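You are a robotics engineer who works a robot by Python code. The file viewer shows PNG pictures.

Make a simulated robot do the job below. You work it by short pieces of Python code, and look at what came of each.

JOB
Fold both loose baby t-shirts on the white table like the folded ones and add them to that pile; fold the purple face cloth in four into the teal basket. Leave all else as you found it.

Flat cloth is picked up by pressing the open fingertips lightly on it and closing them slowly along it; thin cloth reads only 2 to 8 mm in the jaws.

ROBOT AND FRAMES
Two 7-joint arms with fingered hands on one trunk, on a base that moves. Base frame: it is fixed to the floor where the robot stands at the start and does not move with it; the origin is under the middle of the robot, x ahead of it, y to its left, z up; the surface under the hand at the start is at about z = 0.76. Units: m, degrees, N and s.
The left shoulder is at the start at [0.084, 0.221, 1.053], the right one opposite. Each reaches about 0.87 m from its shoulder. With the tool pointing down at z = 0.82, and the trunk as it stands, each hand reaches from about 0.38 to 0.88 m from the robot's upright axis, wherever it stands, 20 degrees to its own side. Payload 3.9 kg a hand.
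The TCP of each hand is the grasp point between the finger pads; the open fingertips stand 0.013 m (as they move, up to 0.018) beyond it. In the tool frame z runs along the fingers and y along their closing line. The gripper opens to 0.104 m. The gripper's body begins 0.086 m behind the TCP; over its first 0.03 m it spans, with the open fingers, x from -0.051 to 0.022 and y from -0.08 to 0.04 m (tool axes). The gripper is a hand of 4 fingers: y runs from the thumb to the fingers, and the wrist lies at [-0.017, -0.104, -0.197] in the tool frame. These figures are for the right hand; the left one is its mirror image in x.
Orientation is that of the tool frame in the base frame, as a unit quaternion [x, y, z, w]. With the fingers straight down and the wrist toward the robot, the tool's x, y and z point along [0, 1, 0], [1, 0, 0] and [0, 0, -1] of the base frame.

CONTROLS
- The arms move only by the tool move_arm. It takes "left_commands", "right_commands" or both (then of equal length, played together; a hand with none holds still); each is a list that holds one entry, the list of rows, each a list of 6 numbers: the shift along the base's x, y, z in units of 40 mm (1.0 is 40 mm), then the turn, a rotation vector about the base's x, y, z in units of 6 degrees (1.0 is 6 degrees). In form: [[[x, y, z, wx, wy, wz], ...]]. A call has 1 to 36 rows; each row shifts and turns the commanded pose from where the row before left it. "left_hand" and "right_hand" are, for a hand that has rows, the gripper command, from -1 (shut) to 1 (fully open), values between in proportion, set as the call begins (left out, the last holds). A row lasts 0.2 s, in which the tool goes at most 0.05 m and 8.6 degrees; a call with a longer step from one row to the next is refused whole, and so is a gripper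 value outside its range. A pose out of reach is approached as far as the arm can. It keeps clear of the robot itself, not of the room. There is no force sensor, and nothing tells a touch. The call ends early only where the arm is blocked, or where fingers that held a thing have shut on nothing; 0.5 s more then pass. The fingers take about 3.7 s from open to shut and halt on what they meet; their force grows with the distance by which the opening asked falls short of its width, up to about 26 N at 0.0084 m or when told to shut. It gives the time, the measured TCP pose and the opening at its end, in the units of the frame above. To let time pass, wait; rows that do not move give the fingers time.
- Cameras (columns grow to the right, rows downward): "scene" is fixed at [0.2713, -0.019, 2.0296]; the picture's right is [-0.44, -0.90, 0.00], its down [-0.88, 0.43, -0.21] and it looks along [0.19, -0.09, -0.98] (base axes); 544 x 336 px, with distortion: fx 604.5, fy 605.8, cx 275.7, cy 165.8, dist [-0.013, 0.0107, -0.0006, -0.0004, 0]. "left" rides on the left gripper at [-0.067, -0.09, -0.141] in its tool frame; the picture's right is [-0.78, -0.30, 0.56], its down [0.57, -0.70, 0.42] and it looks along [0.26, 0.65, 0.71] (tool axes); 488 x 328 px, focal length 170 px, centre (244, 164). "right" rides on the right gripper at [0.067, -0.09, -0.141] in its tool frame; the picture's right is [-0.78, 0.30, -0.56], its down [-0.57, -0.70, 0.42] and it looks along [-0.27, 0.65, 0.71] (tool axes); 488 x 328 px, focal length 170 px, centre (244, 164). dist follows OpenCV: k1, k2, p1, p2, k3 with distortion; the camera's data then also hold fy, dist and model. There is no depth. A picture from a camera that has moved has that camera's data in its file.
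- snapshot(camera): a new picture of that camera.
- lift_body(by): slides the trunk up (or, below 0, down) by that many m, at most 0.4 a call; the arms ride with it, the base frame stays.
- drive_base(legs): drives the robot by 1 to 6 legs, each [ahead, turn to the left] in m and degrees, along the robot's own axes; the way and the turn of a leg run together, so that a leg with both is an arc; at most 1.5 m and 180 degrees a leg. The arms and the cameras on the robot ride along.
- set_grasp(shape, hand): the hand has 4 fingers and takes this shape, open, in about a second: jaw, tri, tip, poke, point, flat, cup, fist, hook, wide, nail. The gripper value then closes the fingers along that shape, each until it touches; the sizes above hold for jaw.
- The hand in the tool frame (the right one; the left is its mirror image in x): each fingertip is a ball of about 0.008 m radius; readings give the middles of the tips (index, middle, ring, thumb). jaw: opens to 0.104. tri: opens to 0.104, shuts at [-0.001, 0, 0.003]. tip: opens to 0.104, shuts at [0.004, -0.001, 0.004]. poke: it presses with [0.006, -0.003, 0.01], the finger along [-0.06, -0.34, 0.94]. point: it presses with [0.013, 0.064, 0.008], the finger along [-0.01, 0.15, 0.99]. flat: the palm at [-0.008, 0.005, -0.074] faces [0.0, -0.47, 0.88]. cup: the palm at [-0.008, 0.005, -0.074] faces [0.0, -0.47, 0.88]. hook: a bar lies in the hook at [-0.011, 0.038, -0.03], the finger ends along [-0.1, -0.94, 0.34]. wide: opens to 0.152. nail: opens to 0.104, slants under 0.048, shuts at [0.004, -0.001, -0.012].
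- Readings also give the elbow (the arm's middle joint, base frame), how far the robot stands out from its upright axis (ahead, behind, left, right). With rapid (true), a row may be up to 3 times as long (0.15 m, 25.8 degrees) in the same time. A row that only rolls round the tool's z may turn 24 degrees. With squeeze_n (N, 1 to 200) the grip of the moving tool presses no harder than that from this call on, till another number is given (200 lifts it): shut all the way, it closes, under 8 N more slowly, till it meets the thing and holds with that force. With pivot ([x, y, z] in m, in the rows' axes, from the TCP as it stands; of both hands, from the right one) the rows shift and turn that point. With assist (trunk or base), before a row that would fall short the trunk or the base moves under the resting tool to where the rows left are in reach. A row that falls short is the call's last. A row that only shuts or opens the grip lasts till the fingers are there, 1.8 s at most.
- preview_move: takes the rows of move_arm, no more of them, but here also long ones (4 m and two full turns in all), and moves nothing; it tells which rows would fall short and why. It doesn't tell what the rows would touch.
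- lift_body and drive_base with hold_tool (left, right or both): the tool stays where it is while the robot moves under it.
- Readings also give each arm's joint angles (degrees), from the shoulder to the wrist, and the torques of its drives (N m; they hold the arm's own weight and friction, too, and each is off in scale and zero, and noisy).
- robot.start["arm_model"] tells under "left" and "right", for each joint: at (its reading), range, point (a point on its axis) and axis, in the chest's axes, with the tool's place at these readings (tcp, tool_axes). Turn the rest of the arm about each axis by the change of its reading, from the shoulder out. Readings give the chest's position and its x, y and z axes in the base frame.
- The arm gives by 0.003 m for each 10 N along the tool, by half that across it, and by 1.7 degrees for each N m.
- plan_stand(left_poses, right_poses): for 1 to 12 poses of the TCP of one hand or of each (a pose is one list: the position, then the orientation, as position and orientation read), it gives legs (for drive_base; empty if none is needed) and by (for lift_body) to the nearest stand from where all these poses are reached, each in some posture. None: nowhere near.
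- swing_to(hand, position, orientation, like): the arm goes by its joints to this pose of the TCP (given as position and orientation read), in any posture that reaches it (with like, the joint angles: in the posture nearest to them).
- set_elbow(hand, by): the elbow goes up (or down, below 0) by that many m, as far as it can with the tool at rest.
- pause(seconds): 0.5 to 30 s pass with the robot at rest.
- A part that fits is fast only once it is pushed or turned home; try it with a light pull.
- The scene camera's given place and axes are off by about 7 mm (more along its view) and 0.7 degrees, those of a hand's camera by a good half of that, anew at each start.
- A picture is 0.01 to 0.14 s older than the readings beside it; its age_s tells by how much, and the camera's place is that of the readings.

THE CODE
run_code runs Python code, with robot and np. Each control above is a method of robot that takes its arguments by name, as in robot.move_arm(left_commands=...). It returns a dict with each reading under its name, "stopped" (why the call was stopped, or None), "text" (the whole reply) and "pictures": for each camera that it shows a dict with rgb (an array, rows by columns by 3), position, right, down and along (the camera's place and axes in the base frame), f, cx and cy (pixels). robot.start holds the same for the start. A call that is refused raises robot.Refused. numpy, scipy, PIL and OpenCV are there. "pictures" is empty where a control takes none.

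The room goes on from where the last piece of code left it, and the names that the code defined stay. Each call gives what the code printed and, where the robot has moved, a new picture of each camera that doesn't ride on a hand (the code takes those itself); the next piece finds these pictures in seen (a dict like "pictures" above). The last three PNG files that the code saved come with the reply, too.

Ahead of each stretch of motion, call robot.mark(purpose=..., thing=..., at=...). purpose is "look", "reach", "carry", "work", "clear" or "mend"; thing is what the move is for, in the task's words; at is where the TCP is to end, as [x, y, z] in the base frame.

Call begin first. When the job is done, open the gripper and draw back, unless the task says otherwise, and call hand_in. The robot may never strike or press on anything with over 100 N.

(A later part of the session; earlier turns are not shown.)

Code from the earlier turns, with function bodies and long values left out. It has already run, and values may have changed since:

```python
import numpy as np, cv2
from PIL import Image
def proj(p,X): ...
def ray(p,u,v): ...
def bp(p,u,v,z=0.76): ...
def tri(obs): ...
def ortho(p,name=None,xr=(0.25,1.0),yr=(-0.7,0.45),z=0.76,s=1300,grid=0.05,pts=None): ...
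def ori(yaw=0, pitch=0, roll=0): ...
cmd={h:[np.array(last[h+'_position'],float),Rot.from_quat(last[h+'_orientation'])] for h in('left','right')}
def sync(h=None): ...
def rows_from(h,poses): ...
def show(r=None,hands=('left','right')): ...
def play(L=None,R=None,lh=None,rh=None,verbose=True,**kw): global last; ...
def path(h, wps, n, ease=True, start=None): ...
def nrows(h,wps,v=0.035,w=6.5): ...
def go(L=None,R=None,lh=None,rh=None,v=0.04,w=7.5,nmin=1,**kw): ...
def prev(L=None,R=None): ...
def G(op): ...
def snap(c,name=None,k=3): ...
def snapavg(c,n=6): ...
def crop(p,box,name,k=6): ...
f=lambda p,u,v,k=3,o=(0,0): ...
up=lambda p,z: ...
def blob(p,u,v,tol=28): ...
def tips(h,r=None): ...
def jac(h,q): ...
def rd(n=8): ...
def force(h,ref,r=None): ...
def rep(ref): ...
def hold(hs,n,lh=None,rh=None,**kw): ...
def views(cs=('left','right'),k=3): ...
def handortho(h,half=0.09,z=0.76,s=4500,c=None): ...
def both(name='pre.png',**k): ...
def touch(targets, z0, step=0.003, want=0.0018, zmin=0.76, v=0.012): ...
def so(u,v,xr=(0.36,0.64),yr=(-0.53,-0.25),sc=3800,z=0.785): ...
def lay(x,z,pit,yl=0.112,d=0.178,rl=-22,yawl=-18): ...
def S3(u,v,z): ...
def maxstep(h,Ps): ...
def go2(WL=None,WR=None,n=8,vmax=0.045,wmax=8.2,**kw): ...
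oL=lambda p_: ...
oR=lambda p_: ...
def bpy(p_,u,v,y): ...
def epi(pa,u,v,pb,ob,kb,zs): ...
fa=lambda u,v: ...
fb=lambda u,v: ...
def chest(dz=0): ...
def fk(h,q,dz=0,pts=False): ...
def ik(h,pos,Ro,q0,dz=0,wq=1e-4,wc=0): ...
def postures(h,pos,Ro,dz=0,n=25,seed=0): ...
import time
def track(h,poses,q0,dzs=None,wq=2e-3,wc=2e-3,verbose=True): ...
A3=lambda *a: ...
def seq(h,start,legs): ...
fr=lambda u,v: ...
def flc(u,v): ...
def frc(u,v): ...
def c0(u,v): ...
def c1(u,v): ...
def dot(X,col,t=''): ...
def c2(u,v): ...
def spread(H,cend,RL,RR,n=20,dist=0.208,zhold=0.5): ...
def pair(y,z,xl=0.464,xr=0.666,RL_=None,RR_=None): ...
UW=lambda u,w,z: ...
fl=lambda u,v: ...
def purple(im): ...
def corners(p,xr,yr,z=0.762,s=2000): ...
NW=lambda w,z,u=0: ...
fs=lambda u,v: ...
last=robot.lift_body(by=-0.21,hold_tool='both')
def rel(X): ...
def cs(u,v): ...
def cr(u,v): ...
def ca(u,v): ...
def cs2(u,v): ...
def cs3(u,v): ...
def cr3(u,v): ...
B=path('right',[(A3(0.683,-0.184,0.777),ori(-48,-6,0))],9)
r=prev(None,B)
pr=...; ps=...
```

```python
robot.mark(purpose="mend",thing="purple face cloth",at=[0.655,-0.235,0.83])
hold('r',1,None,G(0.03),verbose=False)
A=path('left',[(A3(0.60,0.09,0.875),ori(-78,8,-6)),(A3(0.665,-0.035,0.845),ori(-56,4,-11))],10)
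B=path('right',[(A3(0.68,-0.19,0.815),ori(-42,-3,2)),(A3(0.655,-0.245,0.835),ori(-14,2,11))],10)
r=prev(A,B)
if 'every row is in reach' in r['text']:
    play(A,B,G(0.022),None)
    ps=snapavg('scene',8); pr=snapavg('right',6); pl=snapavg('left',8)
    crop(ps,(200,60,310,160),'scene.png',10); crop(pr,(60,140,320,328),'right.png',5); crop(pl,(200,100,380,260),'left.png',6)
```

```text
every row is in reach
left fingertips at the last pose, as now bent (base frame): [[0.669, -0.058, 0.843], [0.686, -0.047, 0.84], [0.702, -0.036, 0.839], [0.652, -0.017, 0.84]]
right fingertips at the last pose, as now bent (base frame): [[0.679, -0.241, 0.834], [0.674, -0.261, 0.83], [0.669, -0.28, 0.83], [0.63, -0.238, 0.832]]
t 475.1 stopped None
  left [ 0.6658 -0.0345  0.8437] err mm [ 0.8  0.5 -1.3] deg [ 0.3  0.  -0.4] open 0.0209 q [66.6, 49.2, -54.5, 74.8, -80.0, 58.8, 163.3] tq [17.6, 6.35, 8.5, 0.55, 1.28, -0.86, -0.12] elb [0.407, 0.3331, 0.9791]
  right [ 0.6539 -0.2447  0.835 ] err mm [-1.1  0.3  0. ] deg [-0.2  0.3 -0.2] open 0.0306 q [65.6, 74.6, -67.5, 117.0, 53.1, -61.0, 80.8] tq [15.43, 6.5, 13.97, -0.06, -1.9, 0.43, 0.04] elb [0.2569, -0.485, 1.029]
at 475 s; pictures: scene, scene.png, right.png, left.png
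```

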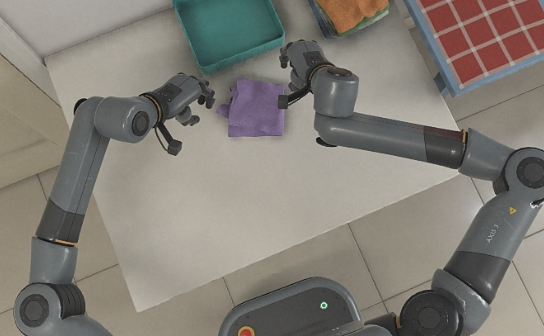

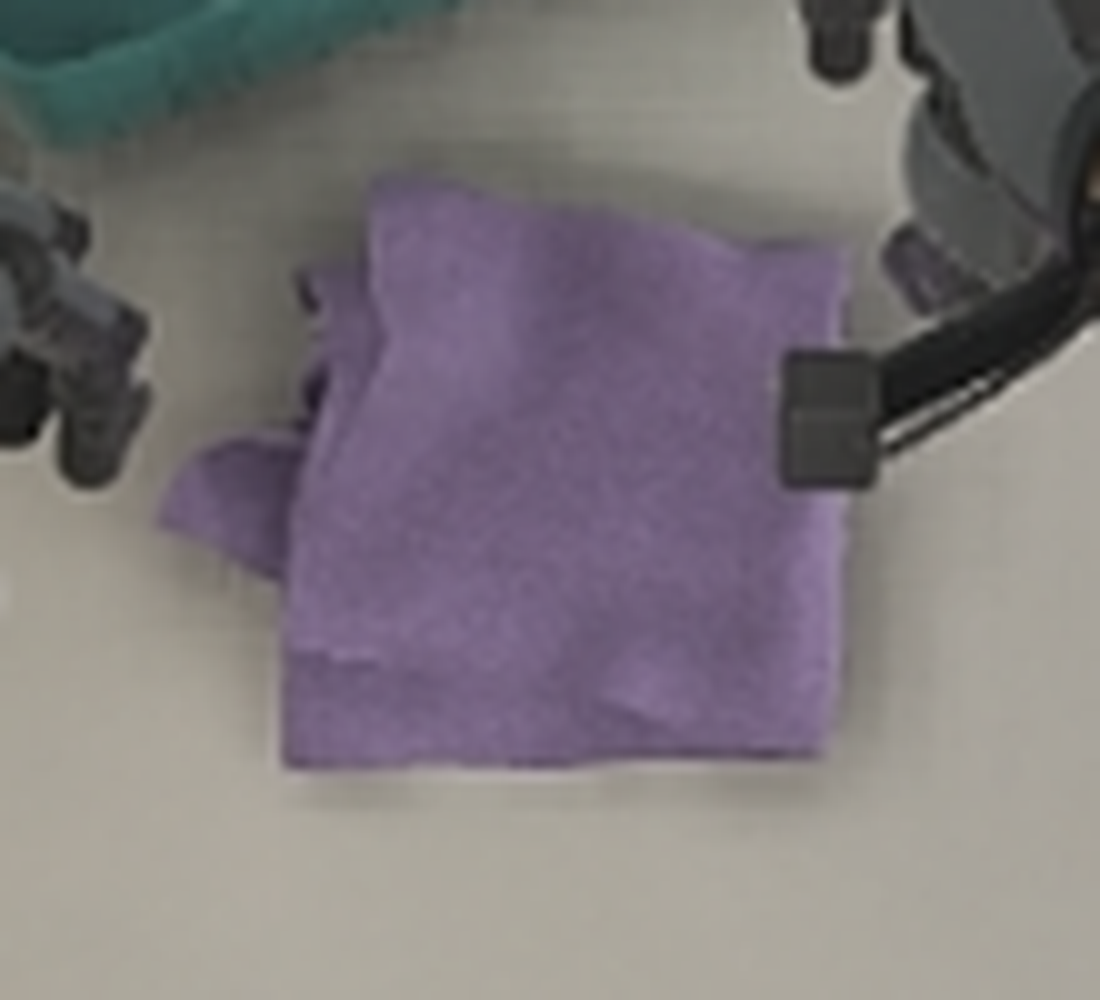

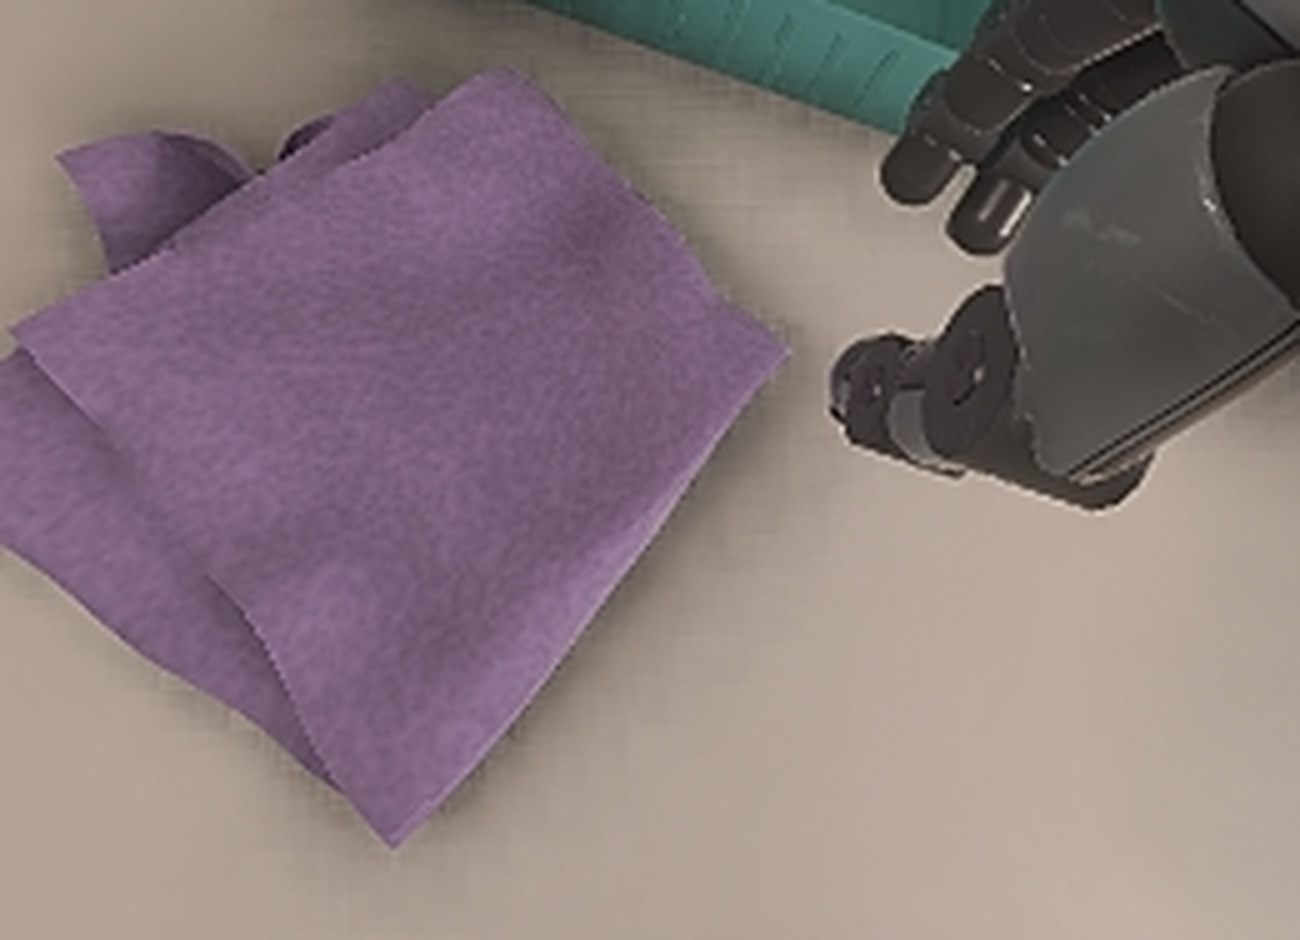

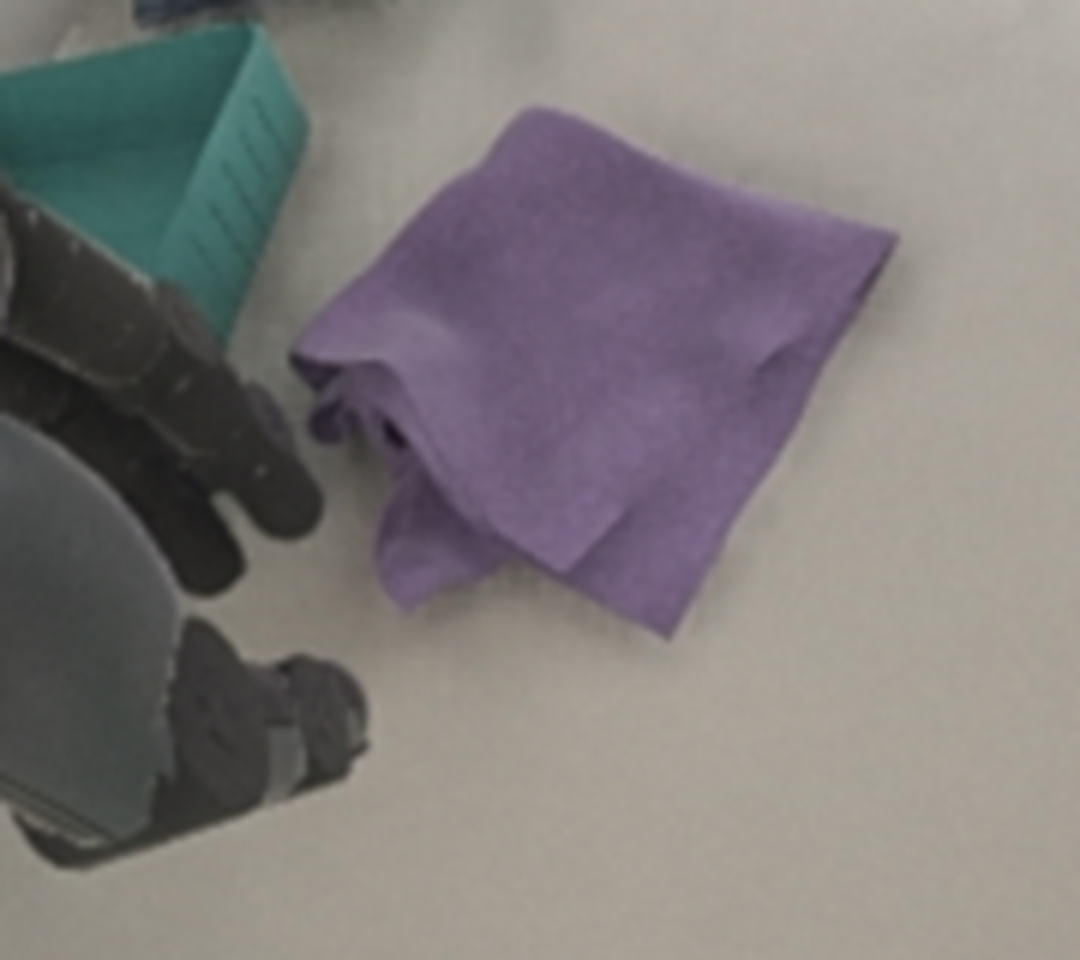

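```python
pl=snapavg('left',24); ps=snapavg('scene',16); pr=snapavg('right',10)
def enh(p,box,name,k,g=1.0):
    a=np.asarray(Image.fromarray(p['rgb']).crop(box)).astype(float); l=a.mean(2); lo,hi=np.percentile(l,0.5),np.percentile(l,99.5)
    a=np.clip((a-lo*0.8)/(hi-lo*0.8),0,1)**g*255
    im=Image.fromarray(a.astype(np.uint8)); im.resize((im.width*k,im.height*k),Image.BICUBIC).save(name)
enh(pl,(240,145,300,210),'left.png',16,0.8); enh(ps,(210,72,255,127),'scene.png',18,0.8); enh(pr,(65,145,175,215),'right.png',11,0.8)
```

```text
at 475 s; pictures: left.png, scene.png, right.png
```

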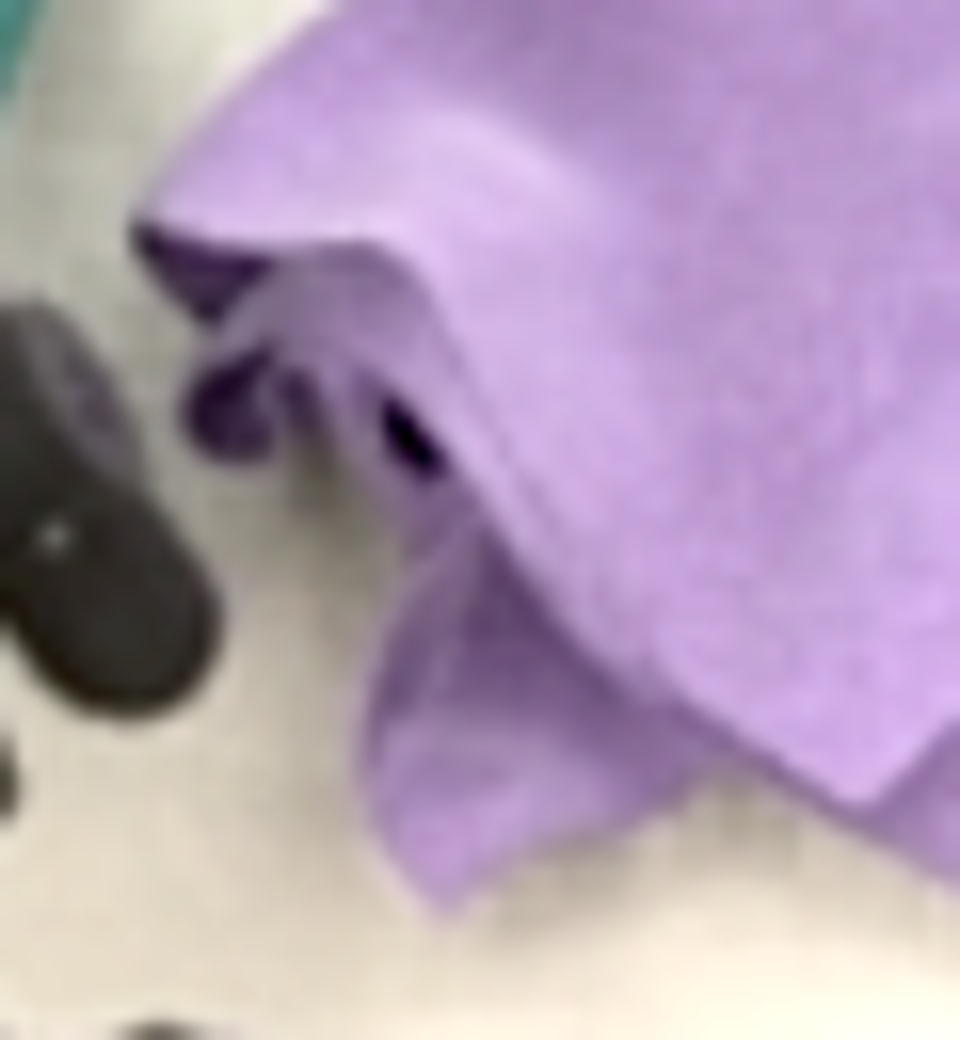

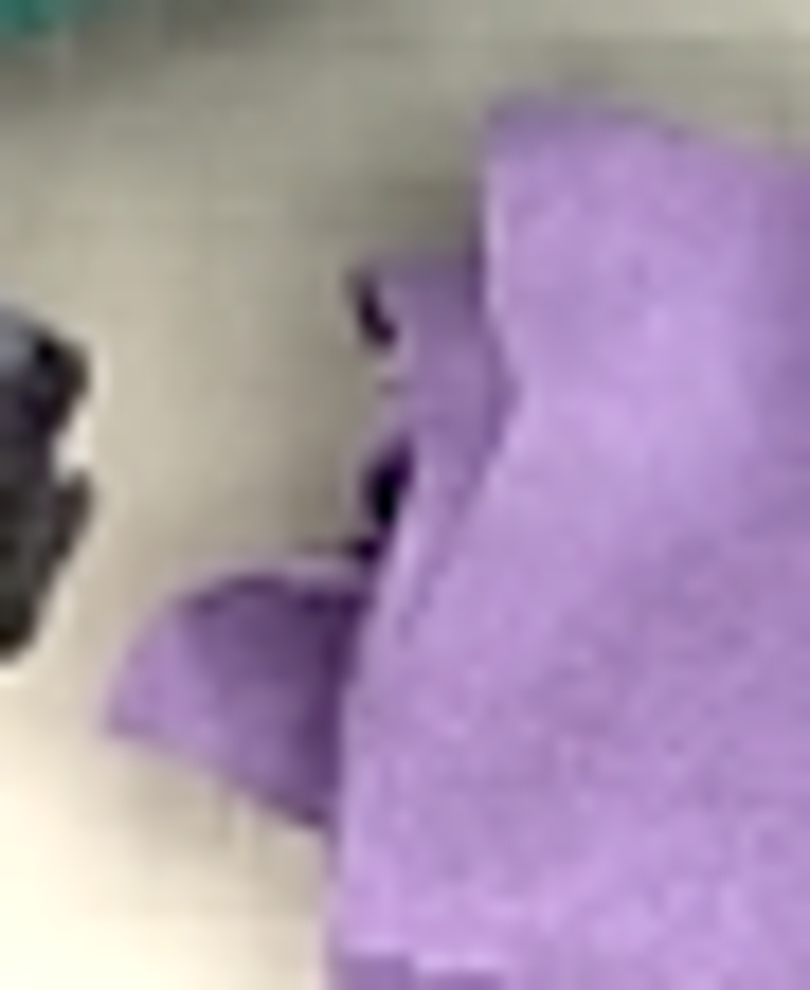

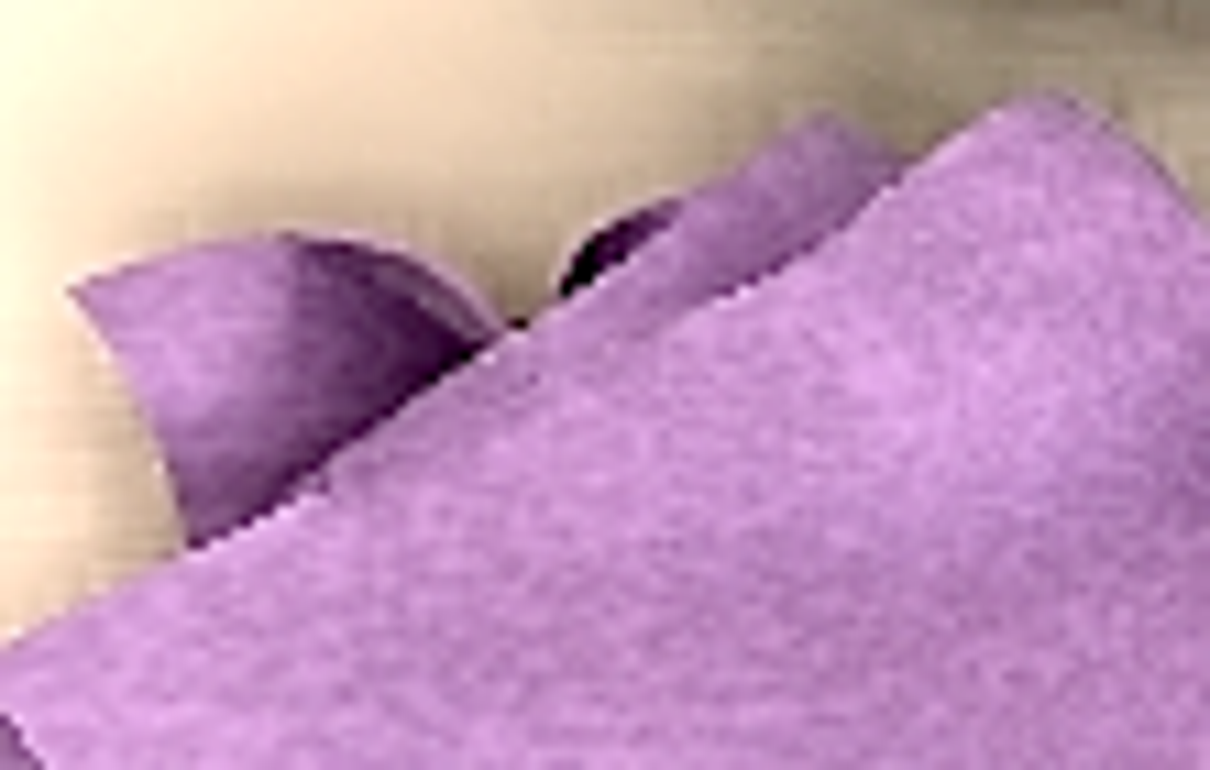

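```python
def csx(u,v,k,o,off):
    p_,a,b=f(ps,u,v,k,o); q=dict(p_); q['position']=np.array(p_['position'])-off; return (q,a,b)
# offsets of the scene camera against each hand camera, from the flat corner C1 and the near right corner
C1s=bp(ps,*f(ps,284,768,10,(200,60))[1:],0.761); C1l=bp(pl,*f(pl,670,640,6,(200,100))[1:],0.761)
Ns=bp(ps,*f(ps,824,757,10,(200,60))[1:],0.765); Nl=bp(pl,*f(pl,900,235,6,(200,100))[1:],0.765); Nr=bp(pr,*cr3(0,0)[1:],0.765)
p_,a,b=f(pr,393,850,5,(60,140)); Nr=bp(pr,a+0.8,b+2.8,0.765)
print('scene',np.round(C1s,4),np.round(Ns,4),'left',np.round(C1l,4),np.round(Nl,4),'right',np.round(Nr,4))
offL=(C1s-C1l); offR=Ns-Nr; print(offL,Ns-Nl,offR)
cl=lambda u,v:f(pl,u,v,16,(240,145))
for nm,obs in (('inner loop hole',[cl(232,410),csx(372,305,18,(210,72),offL)]),('inner loop front',[cl(188,400),csx(358,268,18,(210,72),offL)]),('outer fold end',[cl(133,230),csx(490,105,18,(210,72),offL)]),('arch crest outer',[cl(385,243),csx(522,385,18,(210,72),offL)]),('arch inner',[cl(320,355),csx(405,400,18,(210,72),offL)]),('gap',[cl(410,435),csx(385,490,18,(210,72),offL)]),('T',[cl(445,915),csx(108,730,18,(210,72),offL)])):
    X,e=tri(obs); print(nm,np.round(X,4),e)
def crr(u,v):
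    p_,a,b=f(pr,u,v,5,(60,140)); return (p_,a+0.8,b+2.8)
for nm,obs in (('fold right end',[crr(790,350),csx(848,245,10,(200,60),offR)]),('fold notch',[crr(718,298),csx(745,245,10,(200,60),offR)]),('fold left end',[crr(497,68),csx(375,180,10,(200,60),offR)])):
    X,e=tri(obs); print(nm,np.round(X,4),e)
```

```text
scene [ 0.6167 -0.0722  0.761 ] [ 0.5668 -0.178   0.765 ] left [ 0.6124 -0.0651  0.761 ] [ 0.565  -0.1747  0.765 ] right [ 0.5563 -0.1804  0.765 ]
[ 4.35485296e-03 -7.07926050e-03  1.11022302e-16] [ 1.71383959e-03 -3.33795322e-03  1.11022302e-16] [1.04610603e-02 2.42166250e-03 1.11022302e-16]
inner loop hole [ 0.7046 -0.1147  0.7729] [array([-0.,  0.]), array([ 0., -0.])]
inner loop front [ 0.7092 -0.115   0.7744] [array([0., 0.]), array([ 0., -0.])]
outer fold end [ 0.7216 -0.138   0.7745] [array([ 0.4, -0.1]), array([-0.2, -0.2])]
arch crest outer [ 0.6835 -0.1252  0.7872] [array([ 0.5, -0. ]), array([-0.2, -0.3])]
arch inner [ 0.6876 -0.1118  0.7872] [array([ 0.3, -0. ]), array([-0.1, -0.2])]
gap [ 0.6793 -0.1055  0.7824] [array([-0.2,  0. ]), array([0.1, 0.1])]
T [ 0.6722 -0.0636  0.7662] [array([0., 0.]), array([ 0., -0.])]
fold right end [ 0.6525 -0.2327  0.7845] [array([0.2, 0.3]), array([-0.1, -0.1])]
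fold notch [ 0.6627 -0.213   0.7823] [array([0.2, 0. ]), array([-0.1,  0. ])]
fold left end [ 0.7085 -0.1457  0.787 ] [array([ 1.2, -0.5]), array([-0.2,  0.6])]
at 475 s; pictures: none, as the robot has not moved
```

```python
def trial(oLp,oRp,oLe,oRe,xe=0.872):
    A=seq('left',tuple(cmd['left']),[([(A3(0.70,-0.115,0.81),oLp),(A3(0.702,-0.12,0.774),oLp)],6),([(A3(0.69,-0.135,0.90),oLp),(A3(0.75,-0.135,0.89),oLe)],8),([(A3(0.83,-0.136,0.845),oLe),(A3(xe,-0.138,0.792),oLe)],6)])
    B=seq('right',tuple(cmd['right']),[([(A3(0.648,-0.21,0.81),oRp),(A3(0.648,-0.207,0.771),oRp)],6),([(A3(0.67,-0.23,0.90),oRp),(A3(0.745,-0.235,0.89),oRe)],8),([(A3(0.825,-0.236,0.845),oRe),(A3(xe-0.005,-0.238,0.79),oRe)],6)])
    r=robot.preview_move(left_commands=[rows_from('left',A)],right_commands=[rows_from('right',B)])
    o=track('left',A,last['left_joint angles'],verbose=False)
    print(r['text'].split('left fingertips')[0][:330].strip(),'| L',np.round(o[5][0]),np.round(o[-1][0]),round(o[-1][1],4))
for a in ((ori(-45,0,-15),ori(-12,0,8),ori(-35,22,-11),ori(10,18,8)),(ori(-35,0,-20),ori(-8,0,8),ori(-30,24,-14),ori(10,18,8)),(ori(-30,0,-25),ori(-5,0,10),ori(-28,25,-15),ori(12,20,10)),(ori(-56,0,-11),ori(-15,0,8),ori(-40,22,-11),ori(8,18,6))):
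    trial(*a)
```

```text
left hand would fall short: row 20 (row 20: the arm is stretched; short by 0.017 m and 0.0 degrees; the last pose is in reach with the trunk moved by -0.05 m; with assist the robot looks for a place from which the rows are in reach) | L [  90.   36. -102.   58.  -43.   35.  163.] [  89.    8. -147.   21.   48.   21.  117.] 0.0057
every row is in reach | L [ 103.   35. -126.   69.   -8.   21.  156.] [  91.   12. -134.   31.   50.   10.  108.] 0.0003
every row is in reach | L [ 103.   36. -128.   73.    2.   16.  153.] [  89.   16. -120.   37.   55.    2.   91.] 0.0001
left hand would fall short: row 19, 20 (row 19: the arm is stretched; short by 0.013 m and 0.0 degrees; no clear posture reaches the last pose from here; it does with the base 0.1 m ahead and 0.0 to the left; with assist the robot looks for a place from which the rows are in reach) | L [ 78.  31. -75.  50. -68.  51. 156.] [  89.    9. -147.   21.   52.   25.  111.] 0.0127
at 475 s; pictures: scene
```

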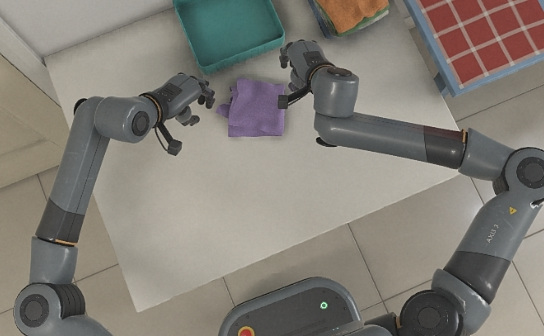

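```python
fw=A3(np.cos(np.radians(-26)),np.sin(np.radians(-26)),0); lf=A3(-fw[1],fw[0],0)
g=A3(0.6545,-0.2335,0)+0.027*lf-0.018*fw; print(g)
oRp=ori(-20,0,4)
robot.mark(purpose="reach",thing="purple face cloth",at=[float(g[0]),float(g[1]),0.770])
play(None,path('right',[(A3(g[0],g[1]-0.004,0.812),oRp),(A3(g[0],g[1],0.795),oRp)],4))
pr=snapavg('right',6); ortho(pr,'right.png',xr=(0.54,0.74),yr=(-0.30,-0.06),s=4000,grid=0.02,z=0.772,pts=tips('right')); print(np.round(tips('right'),4))
```

```text
[ 0.65015773 -0.20134188  0.        ]
t 476.5 stopped None
  right [ 0.6493 -0.2016  0.7949] err mm [-0.9 -0.3 -0.1] deg [ 0.  -0.  -0.1] open 0.0306 q [68.9, 63.0, -73.8, 114.2, 46.7, -73.8, 90.2] tq [16.74, 5.82, 13.94, 0.71, -1.83, 0.32, -0.02] elb [0.303, -0.4521, 1.01]
[[ 0.6742 -0.2008  0.7916]
 [ 0.6665 -0.2194  0.7902]
 [ 0.6602 -0.2381  0.7928]
 [ 0.6265 -0.193   0.7919]]
at 476 s; pictures: scene, right.png
```

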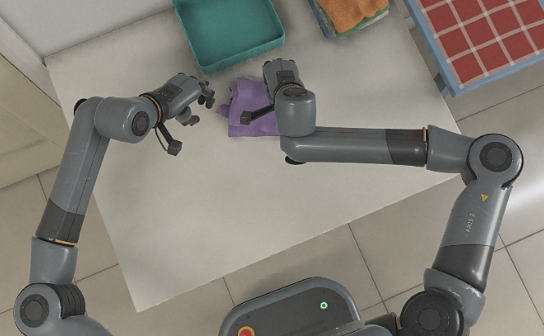

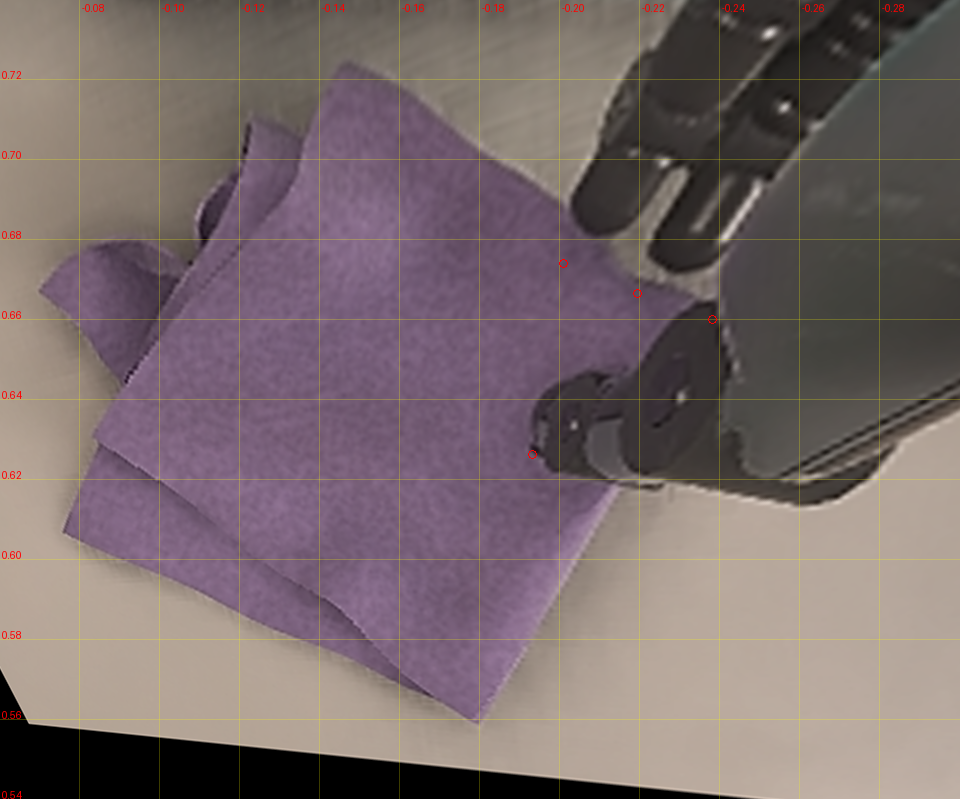

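```python
g2=g+0.008*fw-0.002*lf; oRp=ori(-25,0,3)
play(None,path('right',[(A3(g2[0],g2[1],0.788),oRp),(A3(g2[0],g2[1],0.7688),oRp)],4))
if last['right_position'][2]-0.7688<0.005:
    hold('r',1,None,-1)
    pr=snapavg('right',4); crop(pr,(60,120,330,328),'right0.png',4); pl=snapavg('left',6); crop(pl,(200,100,380,260),'left.png',6)
```

```text
t 477.7 stopped None
  right [ 0.6557 -0.2061  0.7709] err mm [-0.8  0.5  2.1] deg [ 0.2  0.1 -0.4] open 0.0308 q [67.7, 59.6, -75.3, 110.6, 44.0, -76.3, 94.6] tq [14.91, 4.54, 11.65, 0.12, -1.53, 0.17, -0.02] elb [0.3119, -0.443, 0.997]
t 480.0 stopped None
  right [ 0.6565 -0.206   0.7715] err mm [0.  0.6 2.7] deg [ 0.2 -0.  -0.4] open 0.0 q [67.8, 59.6, -75.2, 110.6, 43.9, -76.3, 94.6] tq [14.36, 4.72, 10.36, 0.87, -0.81, -0.15, -0.04] elb [0.312, -0.442, 0.997]
at 480 s; pictures: scene, right0.png, left.png
```

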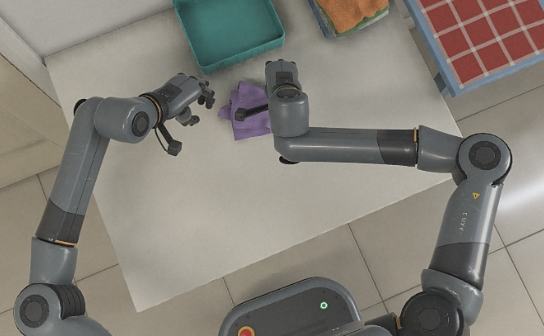

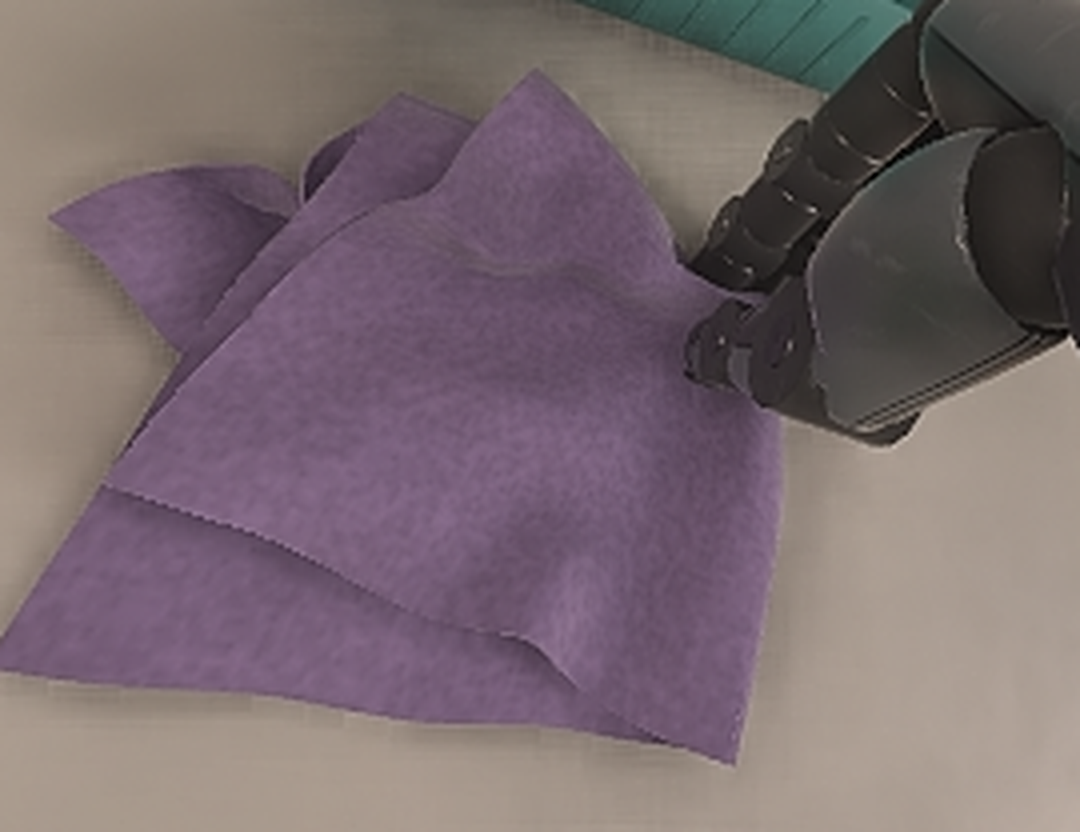

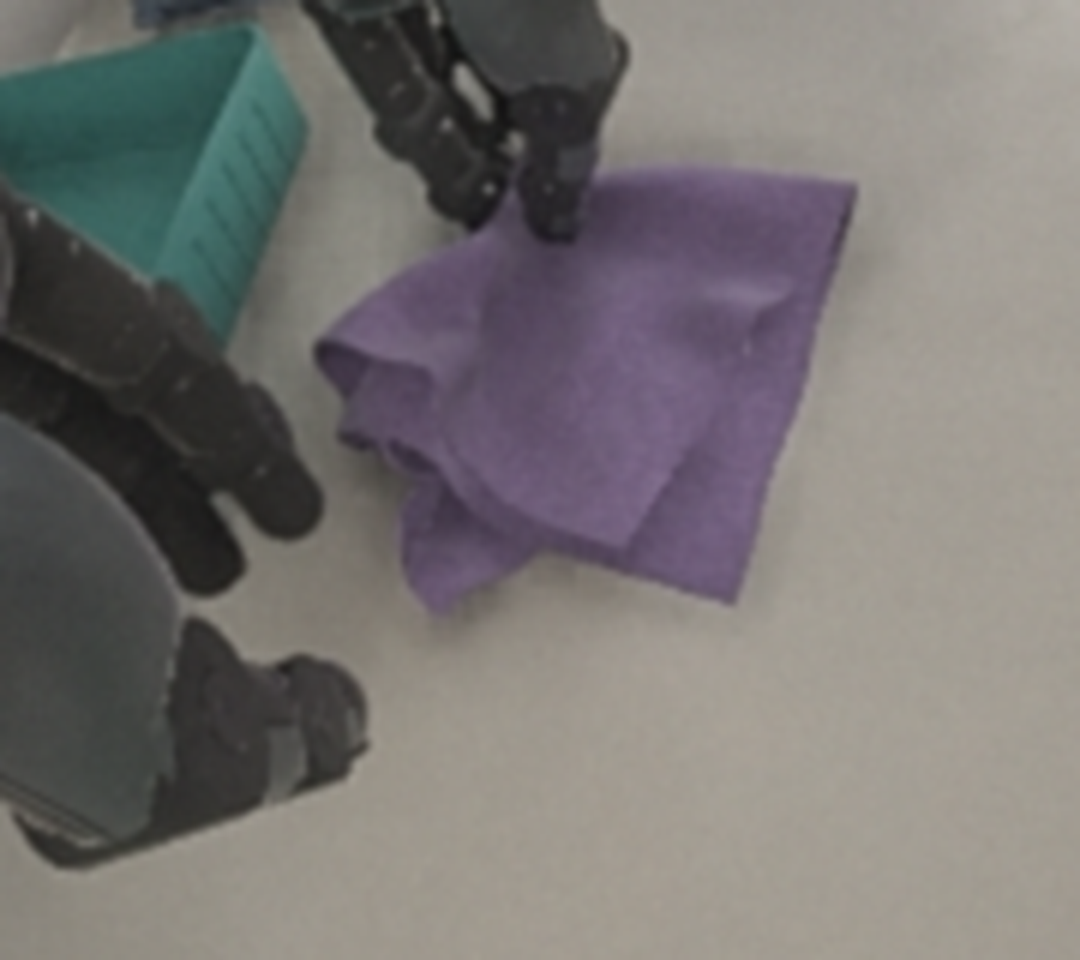

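```python
robot.mark(purpose="mend",thing="purple face cloth",at=[0.635,-0.205,0.93])
B=path('right',[(A3(0.652,-0.206,0.83),ori(-23,0,4)),(A3(0.635,-0.205,0.93),ori(-14,2,8))],10)
A=path('left',[(A3(0.645,-0.035,0.86),ori(-48,5,-20)),(A3(0.635,-0.05,0.88),ori(-38,6,-33))],10)
r=prev(A,B)
if 'every row is in reach' in r['text']:
    play(A,B,G(0.03),None)
    time.sleep(0.8)
    ps=snapavg('scene',8); pr=snapavg('right',6); pl=snapavg('left',8)
    crop(ps,(190,50,310,170),'scene.png',9); crop(pr,(100,130,320,320),'right.png',5); crop(pl,(200,70,400,260),'left.png',5)
```

```text
every row is in reach
left fingertips at the last pose, as now bent (base frame): [[0.646, -0.068, 0.882], [0.655, -0.055, 0.872], [0.667, -0.041, 0.863], [0.618, -0.04, 0.875]]
right fingertips at the last pose, as now bent (base frame): [[0.64, -0.199, 0.928], [0.638, -0.216, 0.924], [0.628, -0.233, 0.927], [0.622, -0.202, 0.927]]
t 482.5 stopped None
  left [ 0.6356 -0.0505  0.8782] err mm [ 0.6 -0.5 -1.8] deg [ 0.   0.3 -0.2] open 0.0281 q [87.6, 65.2, -93.5, 90.5, -39.1, 29.6, 173.4] tq [16.98, 6.11, 8.4, -2.37, 1.12, -0.76, -0.12] elb [0.3831, 0.3699, 1.0789]
  right [ 0.6346 -0.2053  0.9306] err mm [-0.4 -0.3  0.6] deg [-0.   0.2 -0. ] open 0.0 q [76.5, 72.8, -62.7, 120.2, 63.1, -75.4, 80.1] tq [15.27, 4.43, 13.7, -1.5, -2.05, 0.47, 0.04] elb [0.275, -0.471, 1.065]
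at 484 s; pictures: scene, scene.png, right.png, left.png
```

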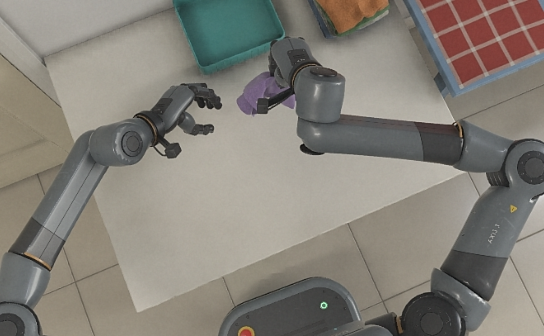

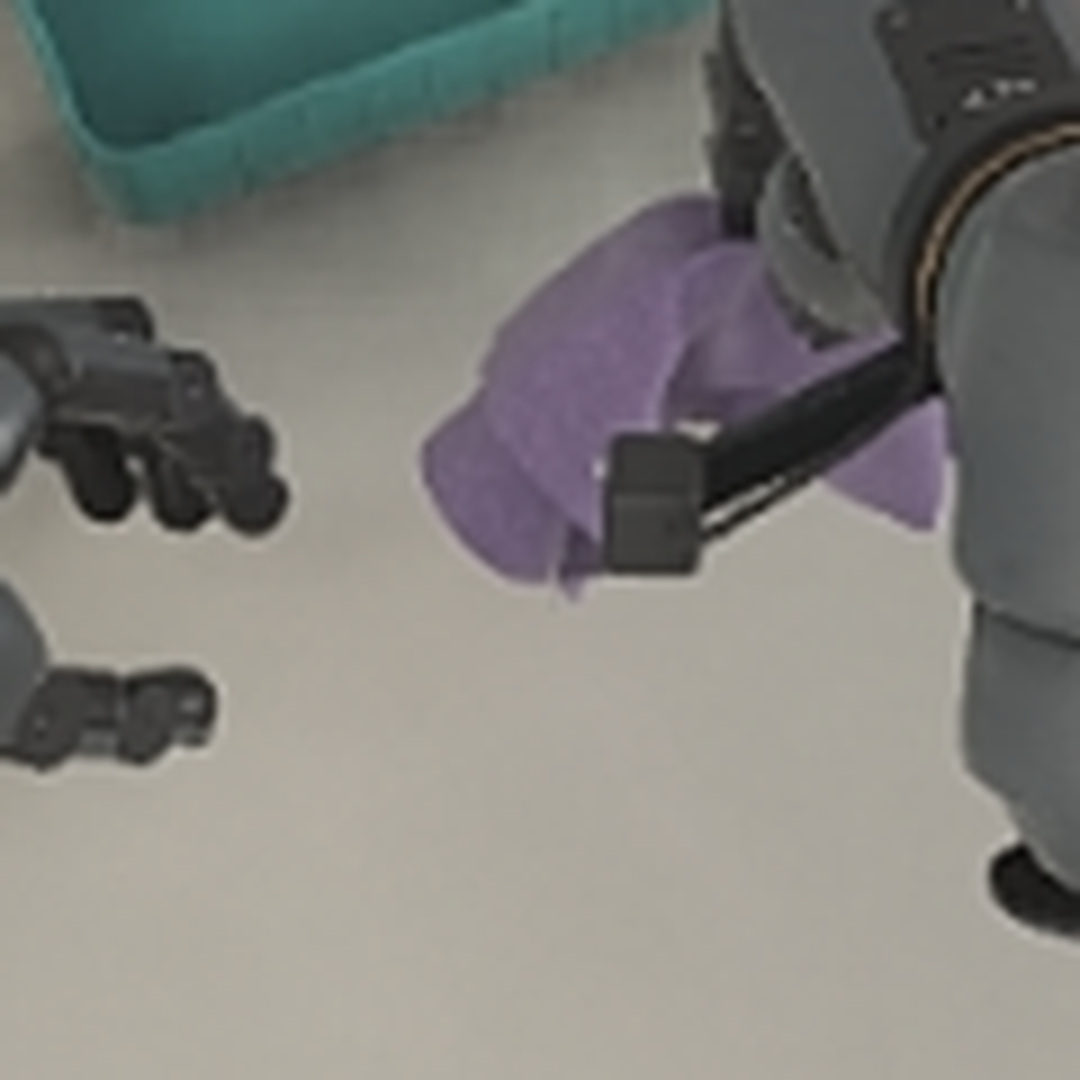

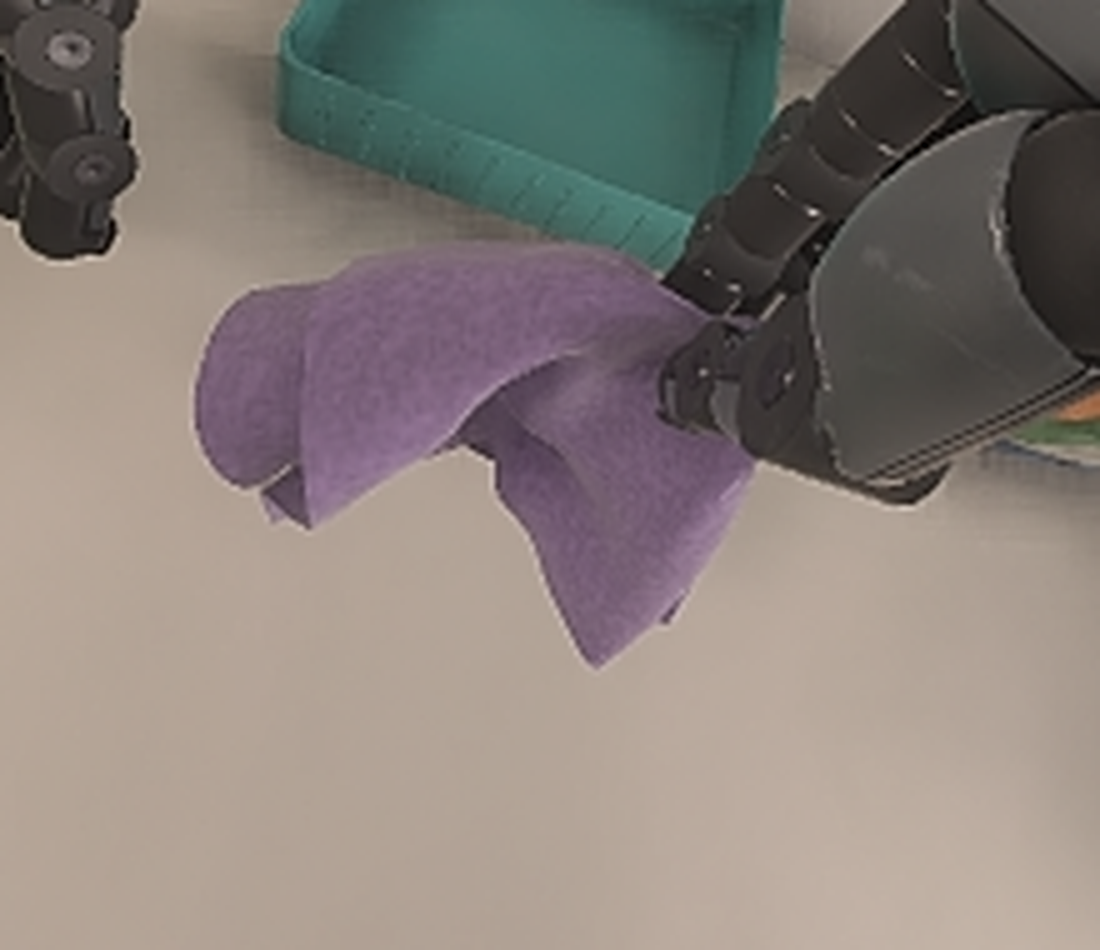

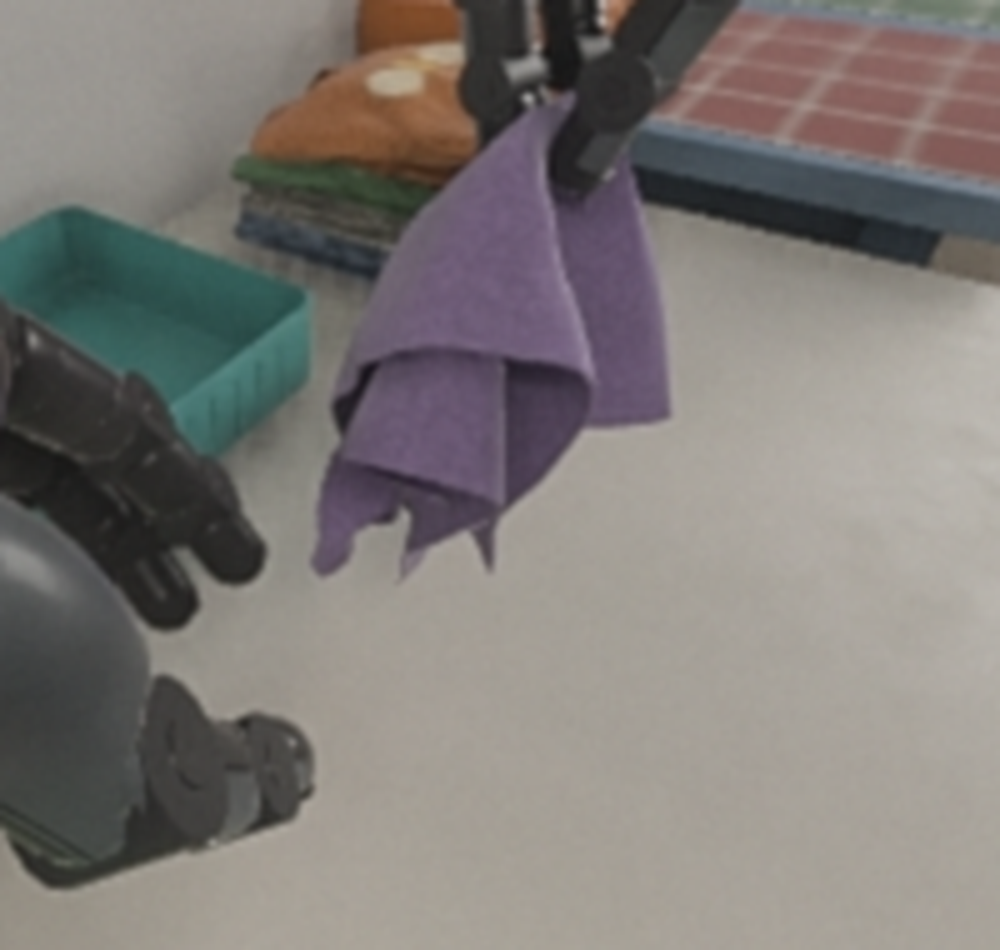

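```python
pl=snapavg('left',20); enh(pl,(250,125,335,195),'left.png',14,0.8)
L5=lambda u,v:f(pl,u,v,5,(200,70))
def R5(u,v,off=A3(0.006,0.0095,0)):
    p_,a,b=f(pr,u,v,5,(100,130)); q=dict(p_); q['position']=np.array(p_['position'])+off; return (q,a+0.8,b+2.8)
S9=lambda u,v:csx(u,v,9,(190,50),offL)
for nm,obs in (('inner fold end',[L5(343,458),R5(252,291),S9(425,445)]),('inner rear',[L5(502,503),R5(247,488),S9(555,580)]),('outer fold end',[L5(334,405),R5(345,270),S9(497,330)]),('outer rear',[L5(592,385),R5(311,529)]),('C?',[L5(402,580),R5(272,523),S9(575,598)]),('near R',[L5(669,417),R5(596,668),S9(932,530)])):
    X,e=tri(obs); print(nm,np.round(X,4),e)
print('right pinch in left frame',np.array(last['right_position'])+[0.006,0.0095,0])
```

```text
inner fold end [ 0.6412 -0.1068  0.8848] [array([ 0.4, -0.1]), array([0.6, 0.8]), array([-0.7, -0.2])]
inner rear [ 0.6042 -0.1201  0.8778] [array([1.3, 0.8]), array([0.7, 0.9]), array([-0.9, -0.9])]
outer fold end [ 0.6566 -0.1276  0.8808] [array([ 0.6, -0.3]), array([ 5.7, -0.5]), array([-2.5,  2.2])]
outer rear [ 0.5949 -0.132   0.9094] [array([1.4, 0.7]), array([ 0.6, -2. ])]
C? [ 0.6173 -0.1261  0.8257] [array([8.5, 4.4]), array([ 2.5, -6.1]), array([-2.2, -2.2])]
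near R [ 0.5853 -0.2056  0.8527] [array([1.6, 1.1]), array([-0.3,  0.1]), array([-0.3, -1.4])]
right pinch in left frame [ 0.6406 -0.1958  0.9306]
at 484 s; pictures: left.png
```

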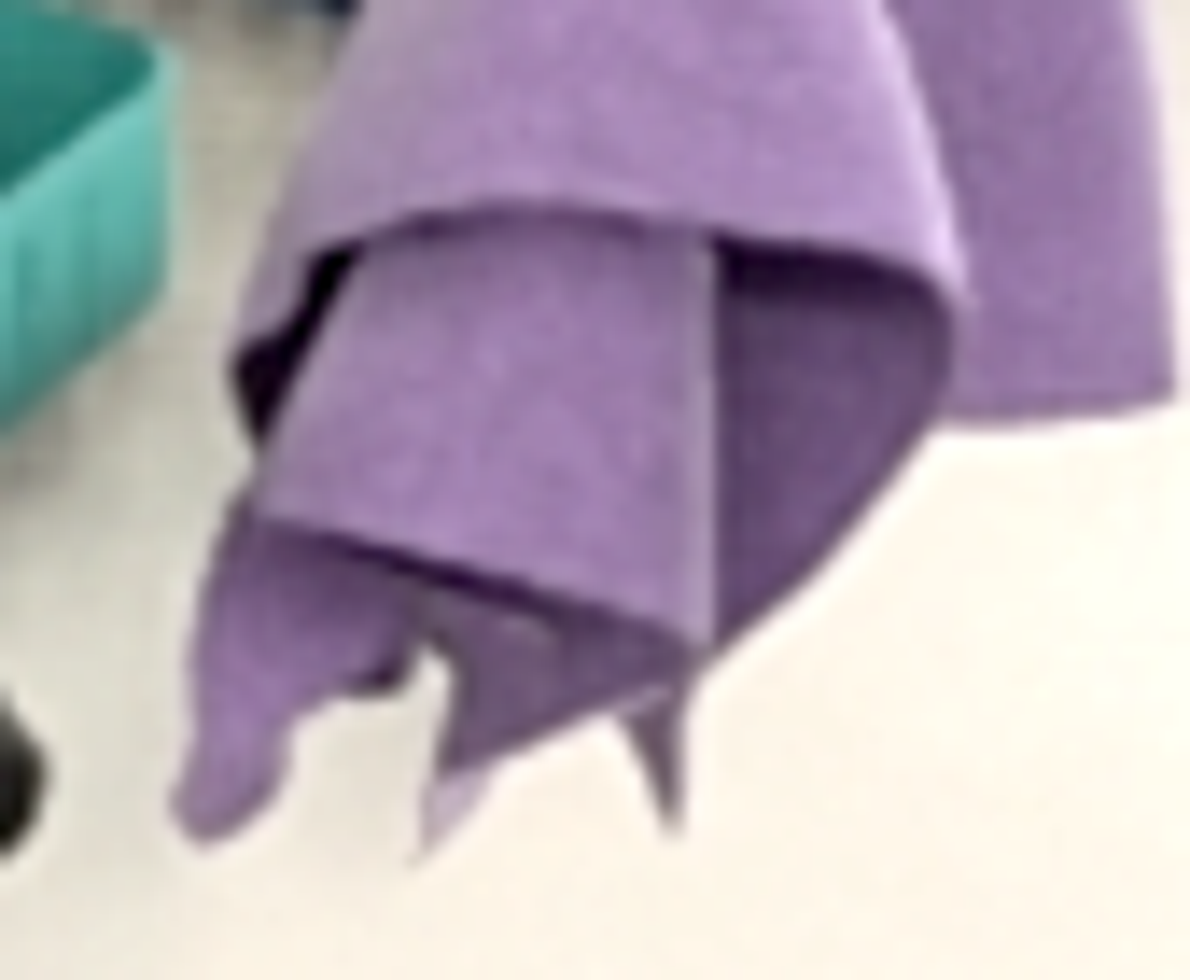

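```python
for o_ in ((-10,0,-70),(-25,0,-70),(-25,0,-60),(-35,0,-65),(-20,15,-65),(-10,10,-55),(-20,-15,-70)):
    Ro=ori(*o_)
    A=seq('left',tuple(cmd['left']),[([(A3(0.637,-0.085,0.874),Ro)],7),([(A3(0.637,-0.118,0.876),Ro)],3),([(A3(0.64,-0.095,0.93),ori(-28,10,-45))],5)])
    r=robot.preview_move(left_commands=[rows_from('left',A)])
    o=track('left',A,last['left_joint angles'],verbose=False)
    print(o_,r['text'].split('left fingertips')[0][:200].strip(),'|',np.round(o[9][0]),round(max(x[1] for x in o),4),np.round(fk('left',o[9][0],0,True)[2][[3,5]],2).tolist())
```

```text
(-10, 0, -70) every row is in reach | [ 55.  56. -67. 109.  33. -11. 118.] 0.0 [[0.37, 0.38, 0.94], [0.57, 0.09, 0.93]]
(-25, 0, -70) every row is in reach | [ 82.  57. -99.  97.  37.  19. 126.] 0.0 [[0.4, 0.35, 1.04], [0.62, 0.1, 0.93]]
(-25, 0, -60) every row is in reach | [  92.   58. -108.   99.   34.   15.  129.] 0.0 [[0.4, 0.34, 1.08], [0.62, 0.09, 0.96]]
(-35, 0, -65) every row is in reach | [  90.   52. -108.   85.   26.   34.  137.] 0.0 [[0.42, 0.32, 1.06], [0.66, 0.09, 0.94]]
(-20, 15, -65) every row is in reach | [ 48.  53. -61. 111.  20. -18. 118.] 0.0 [[0.36, 0.37, 0.91], [0.55, 0.08, 0.93]]
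(-10, 10, -55) every row is in reach | [ 58.  56. -68. 115.  20. -32. 124.] 0.0 [[0.38, 0.37, 0.96], [0.53, 0.06, 0.96]]
(-20, -15, -70) every row is in reach | [  90.   51. -111.   85.   30.   37.  141.] 0.0 [[0.42, 0.31, 1.07], [0.66, 0.1, 0.93]]
at 484 s; pictures: scene
```

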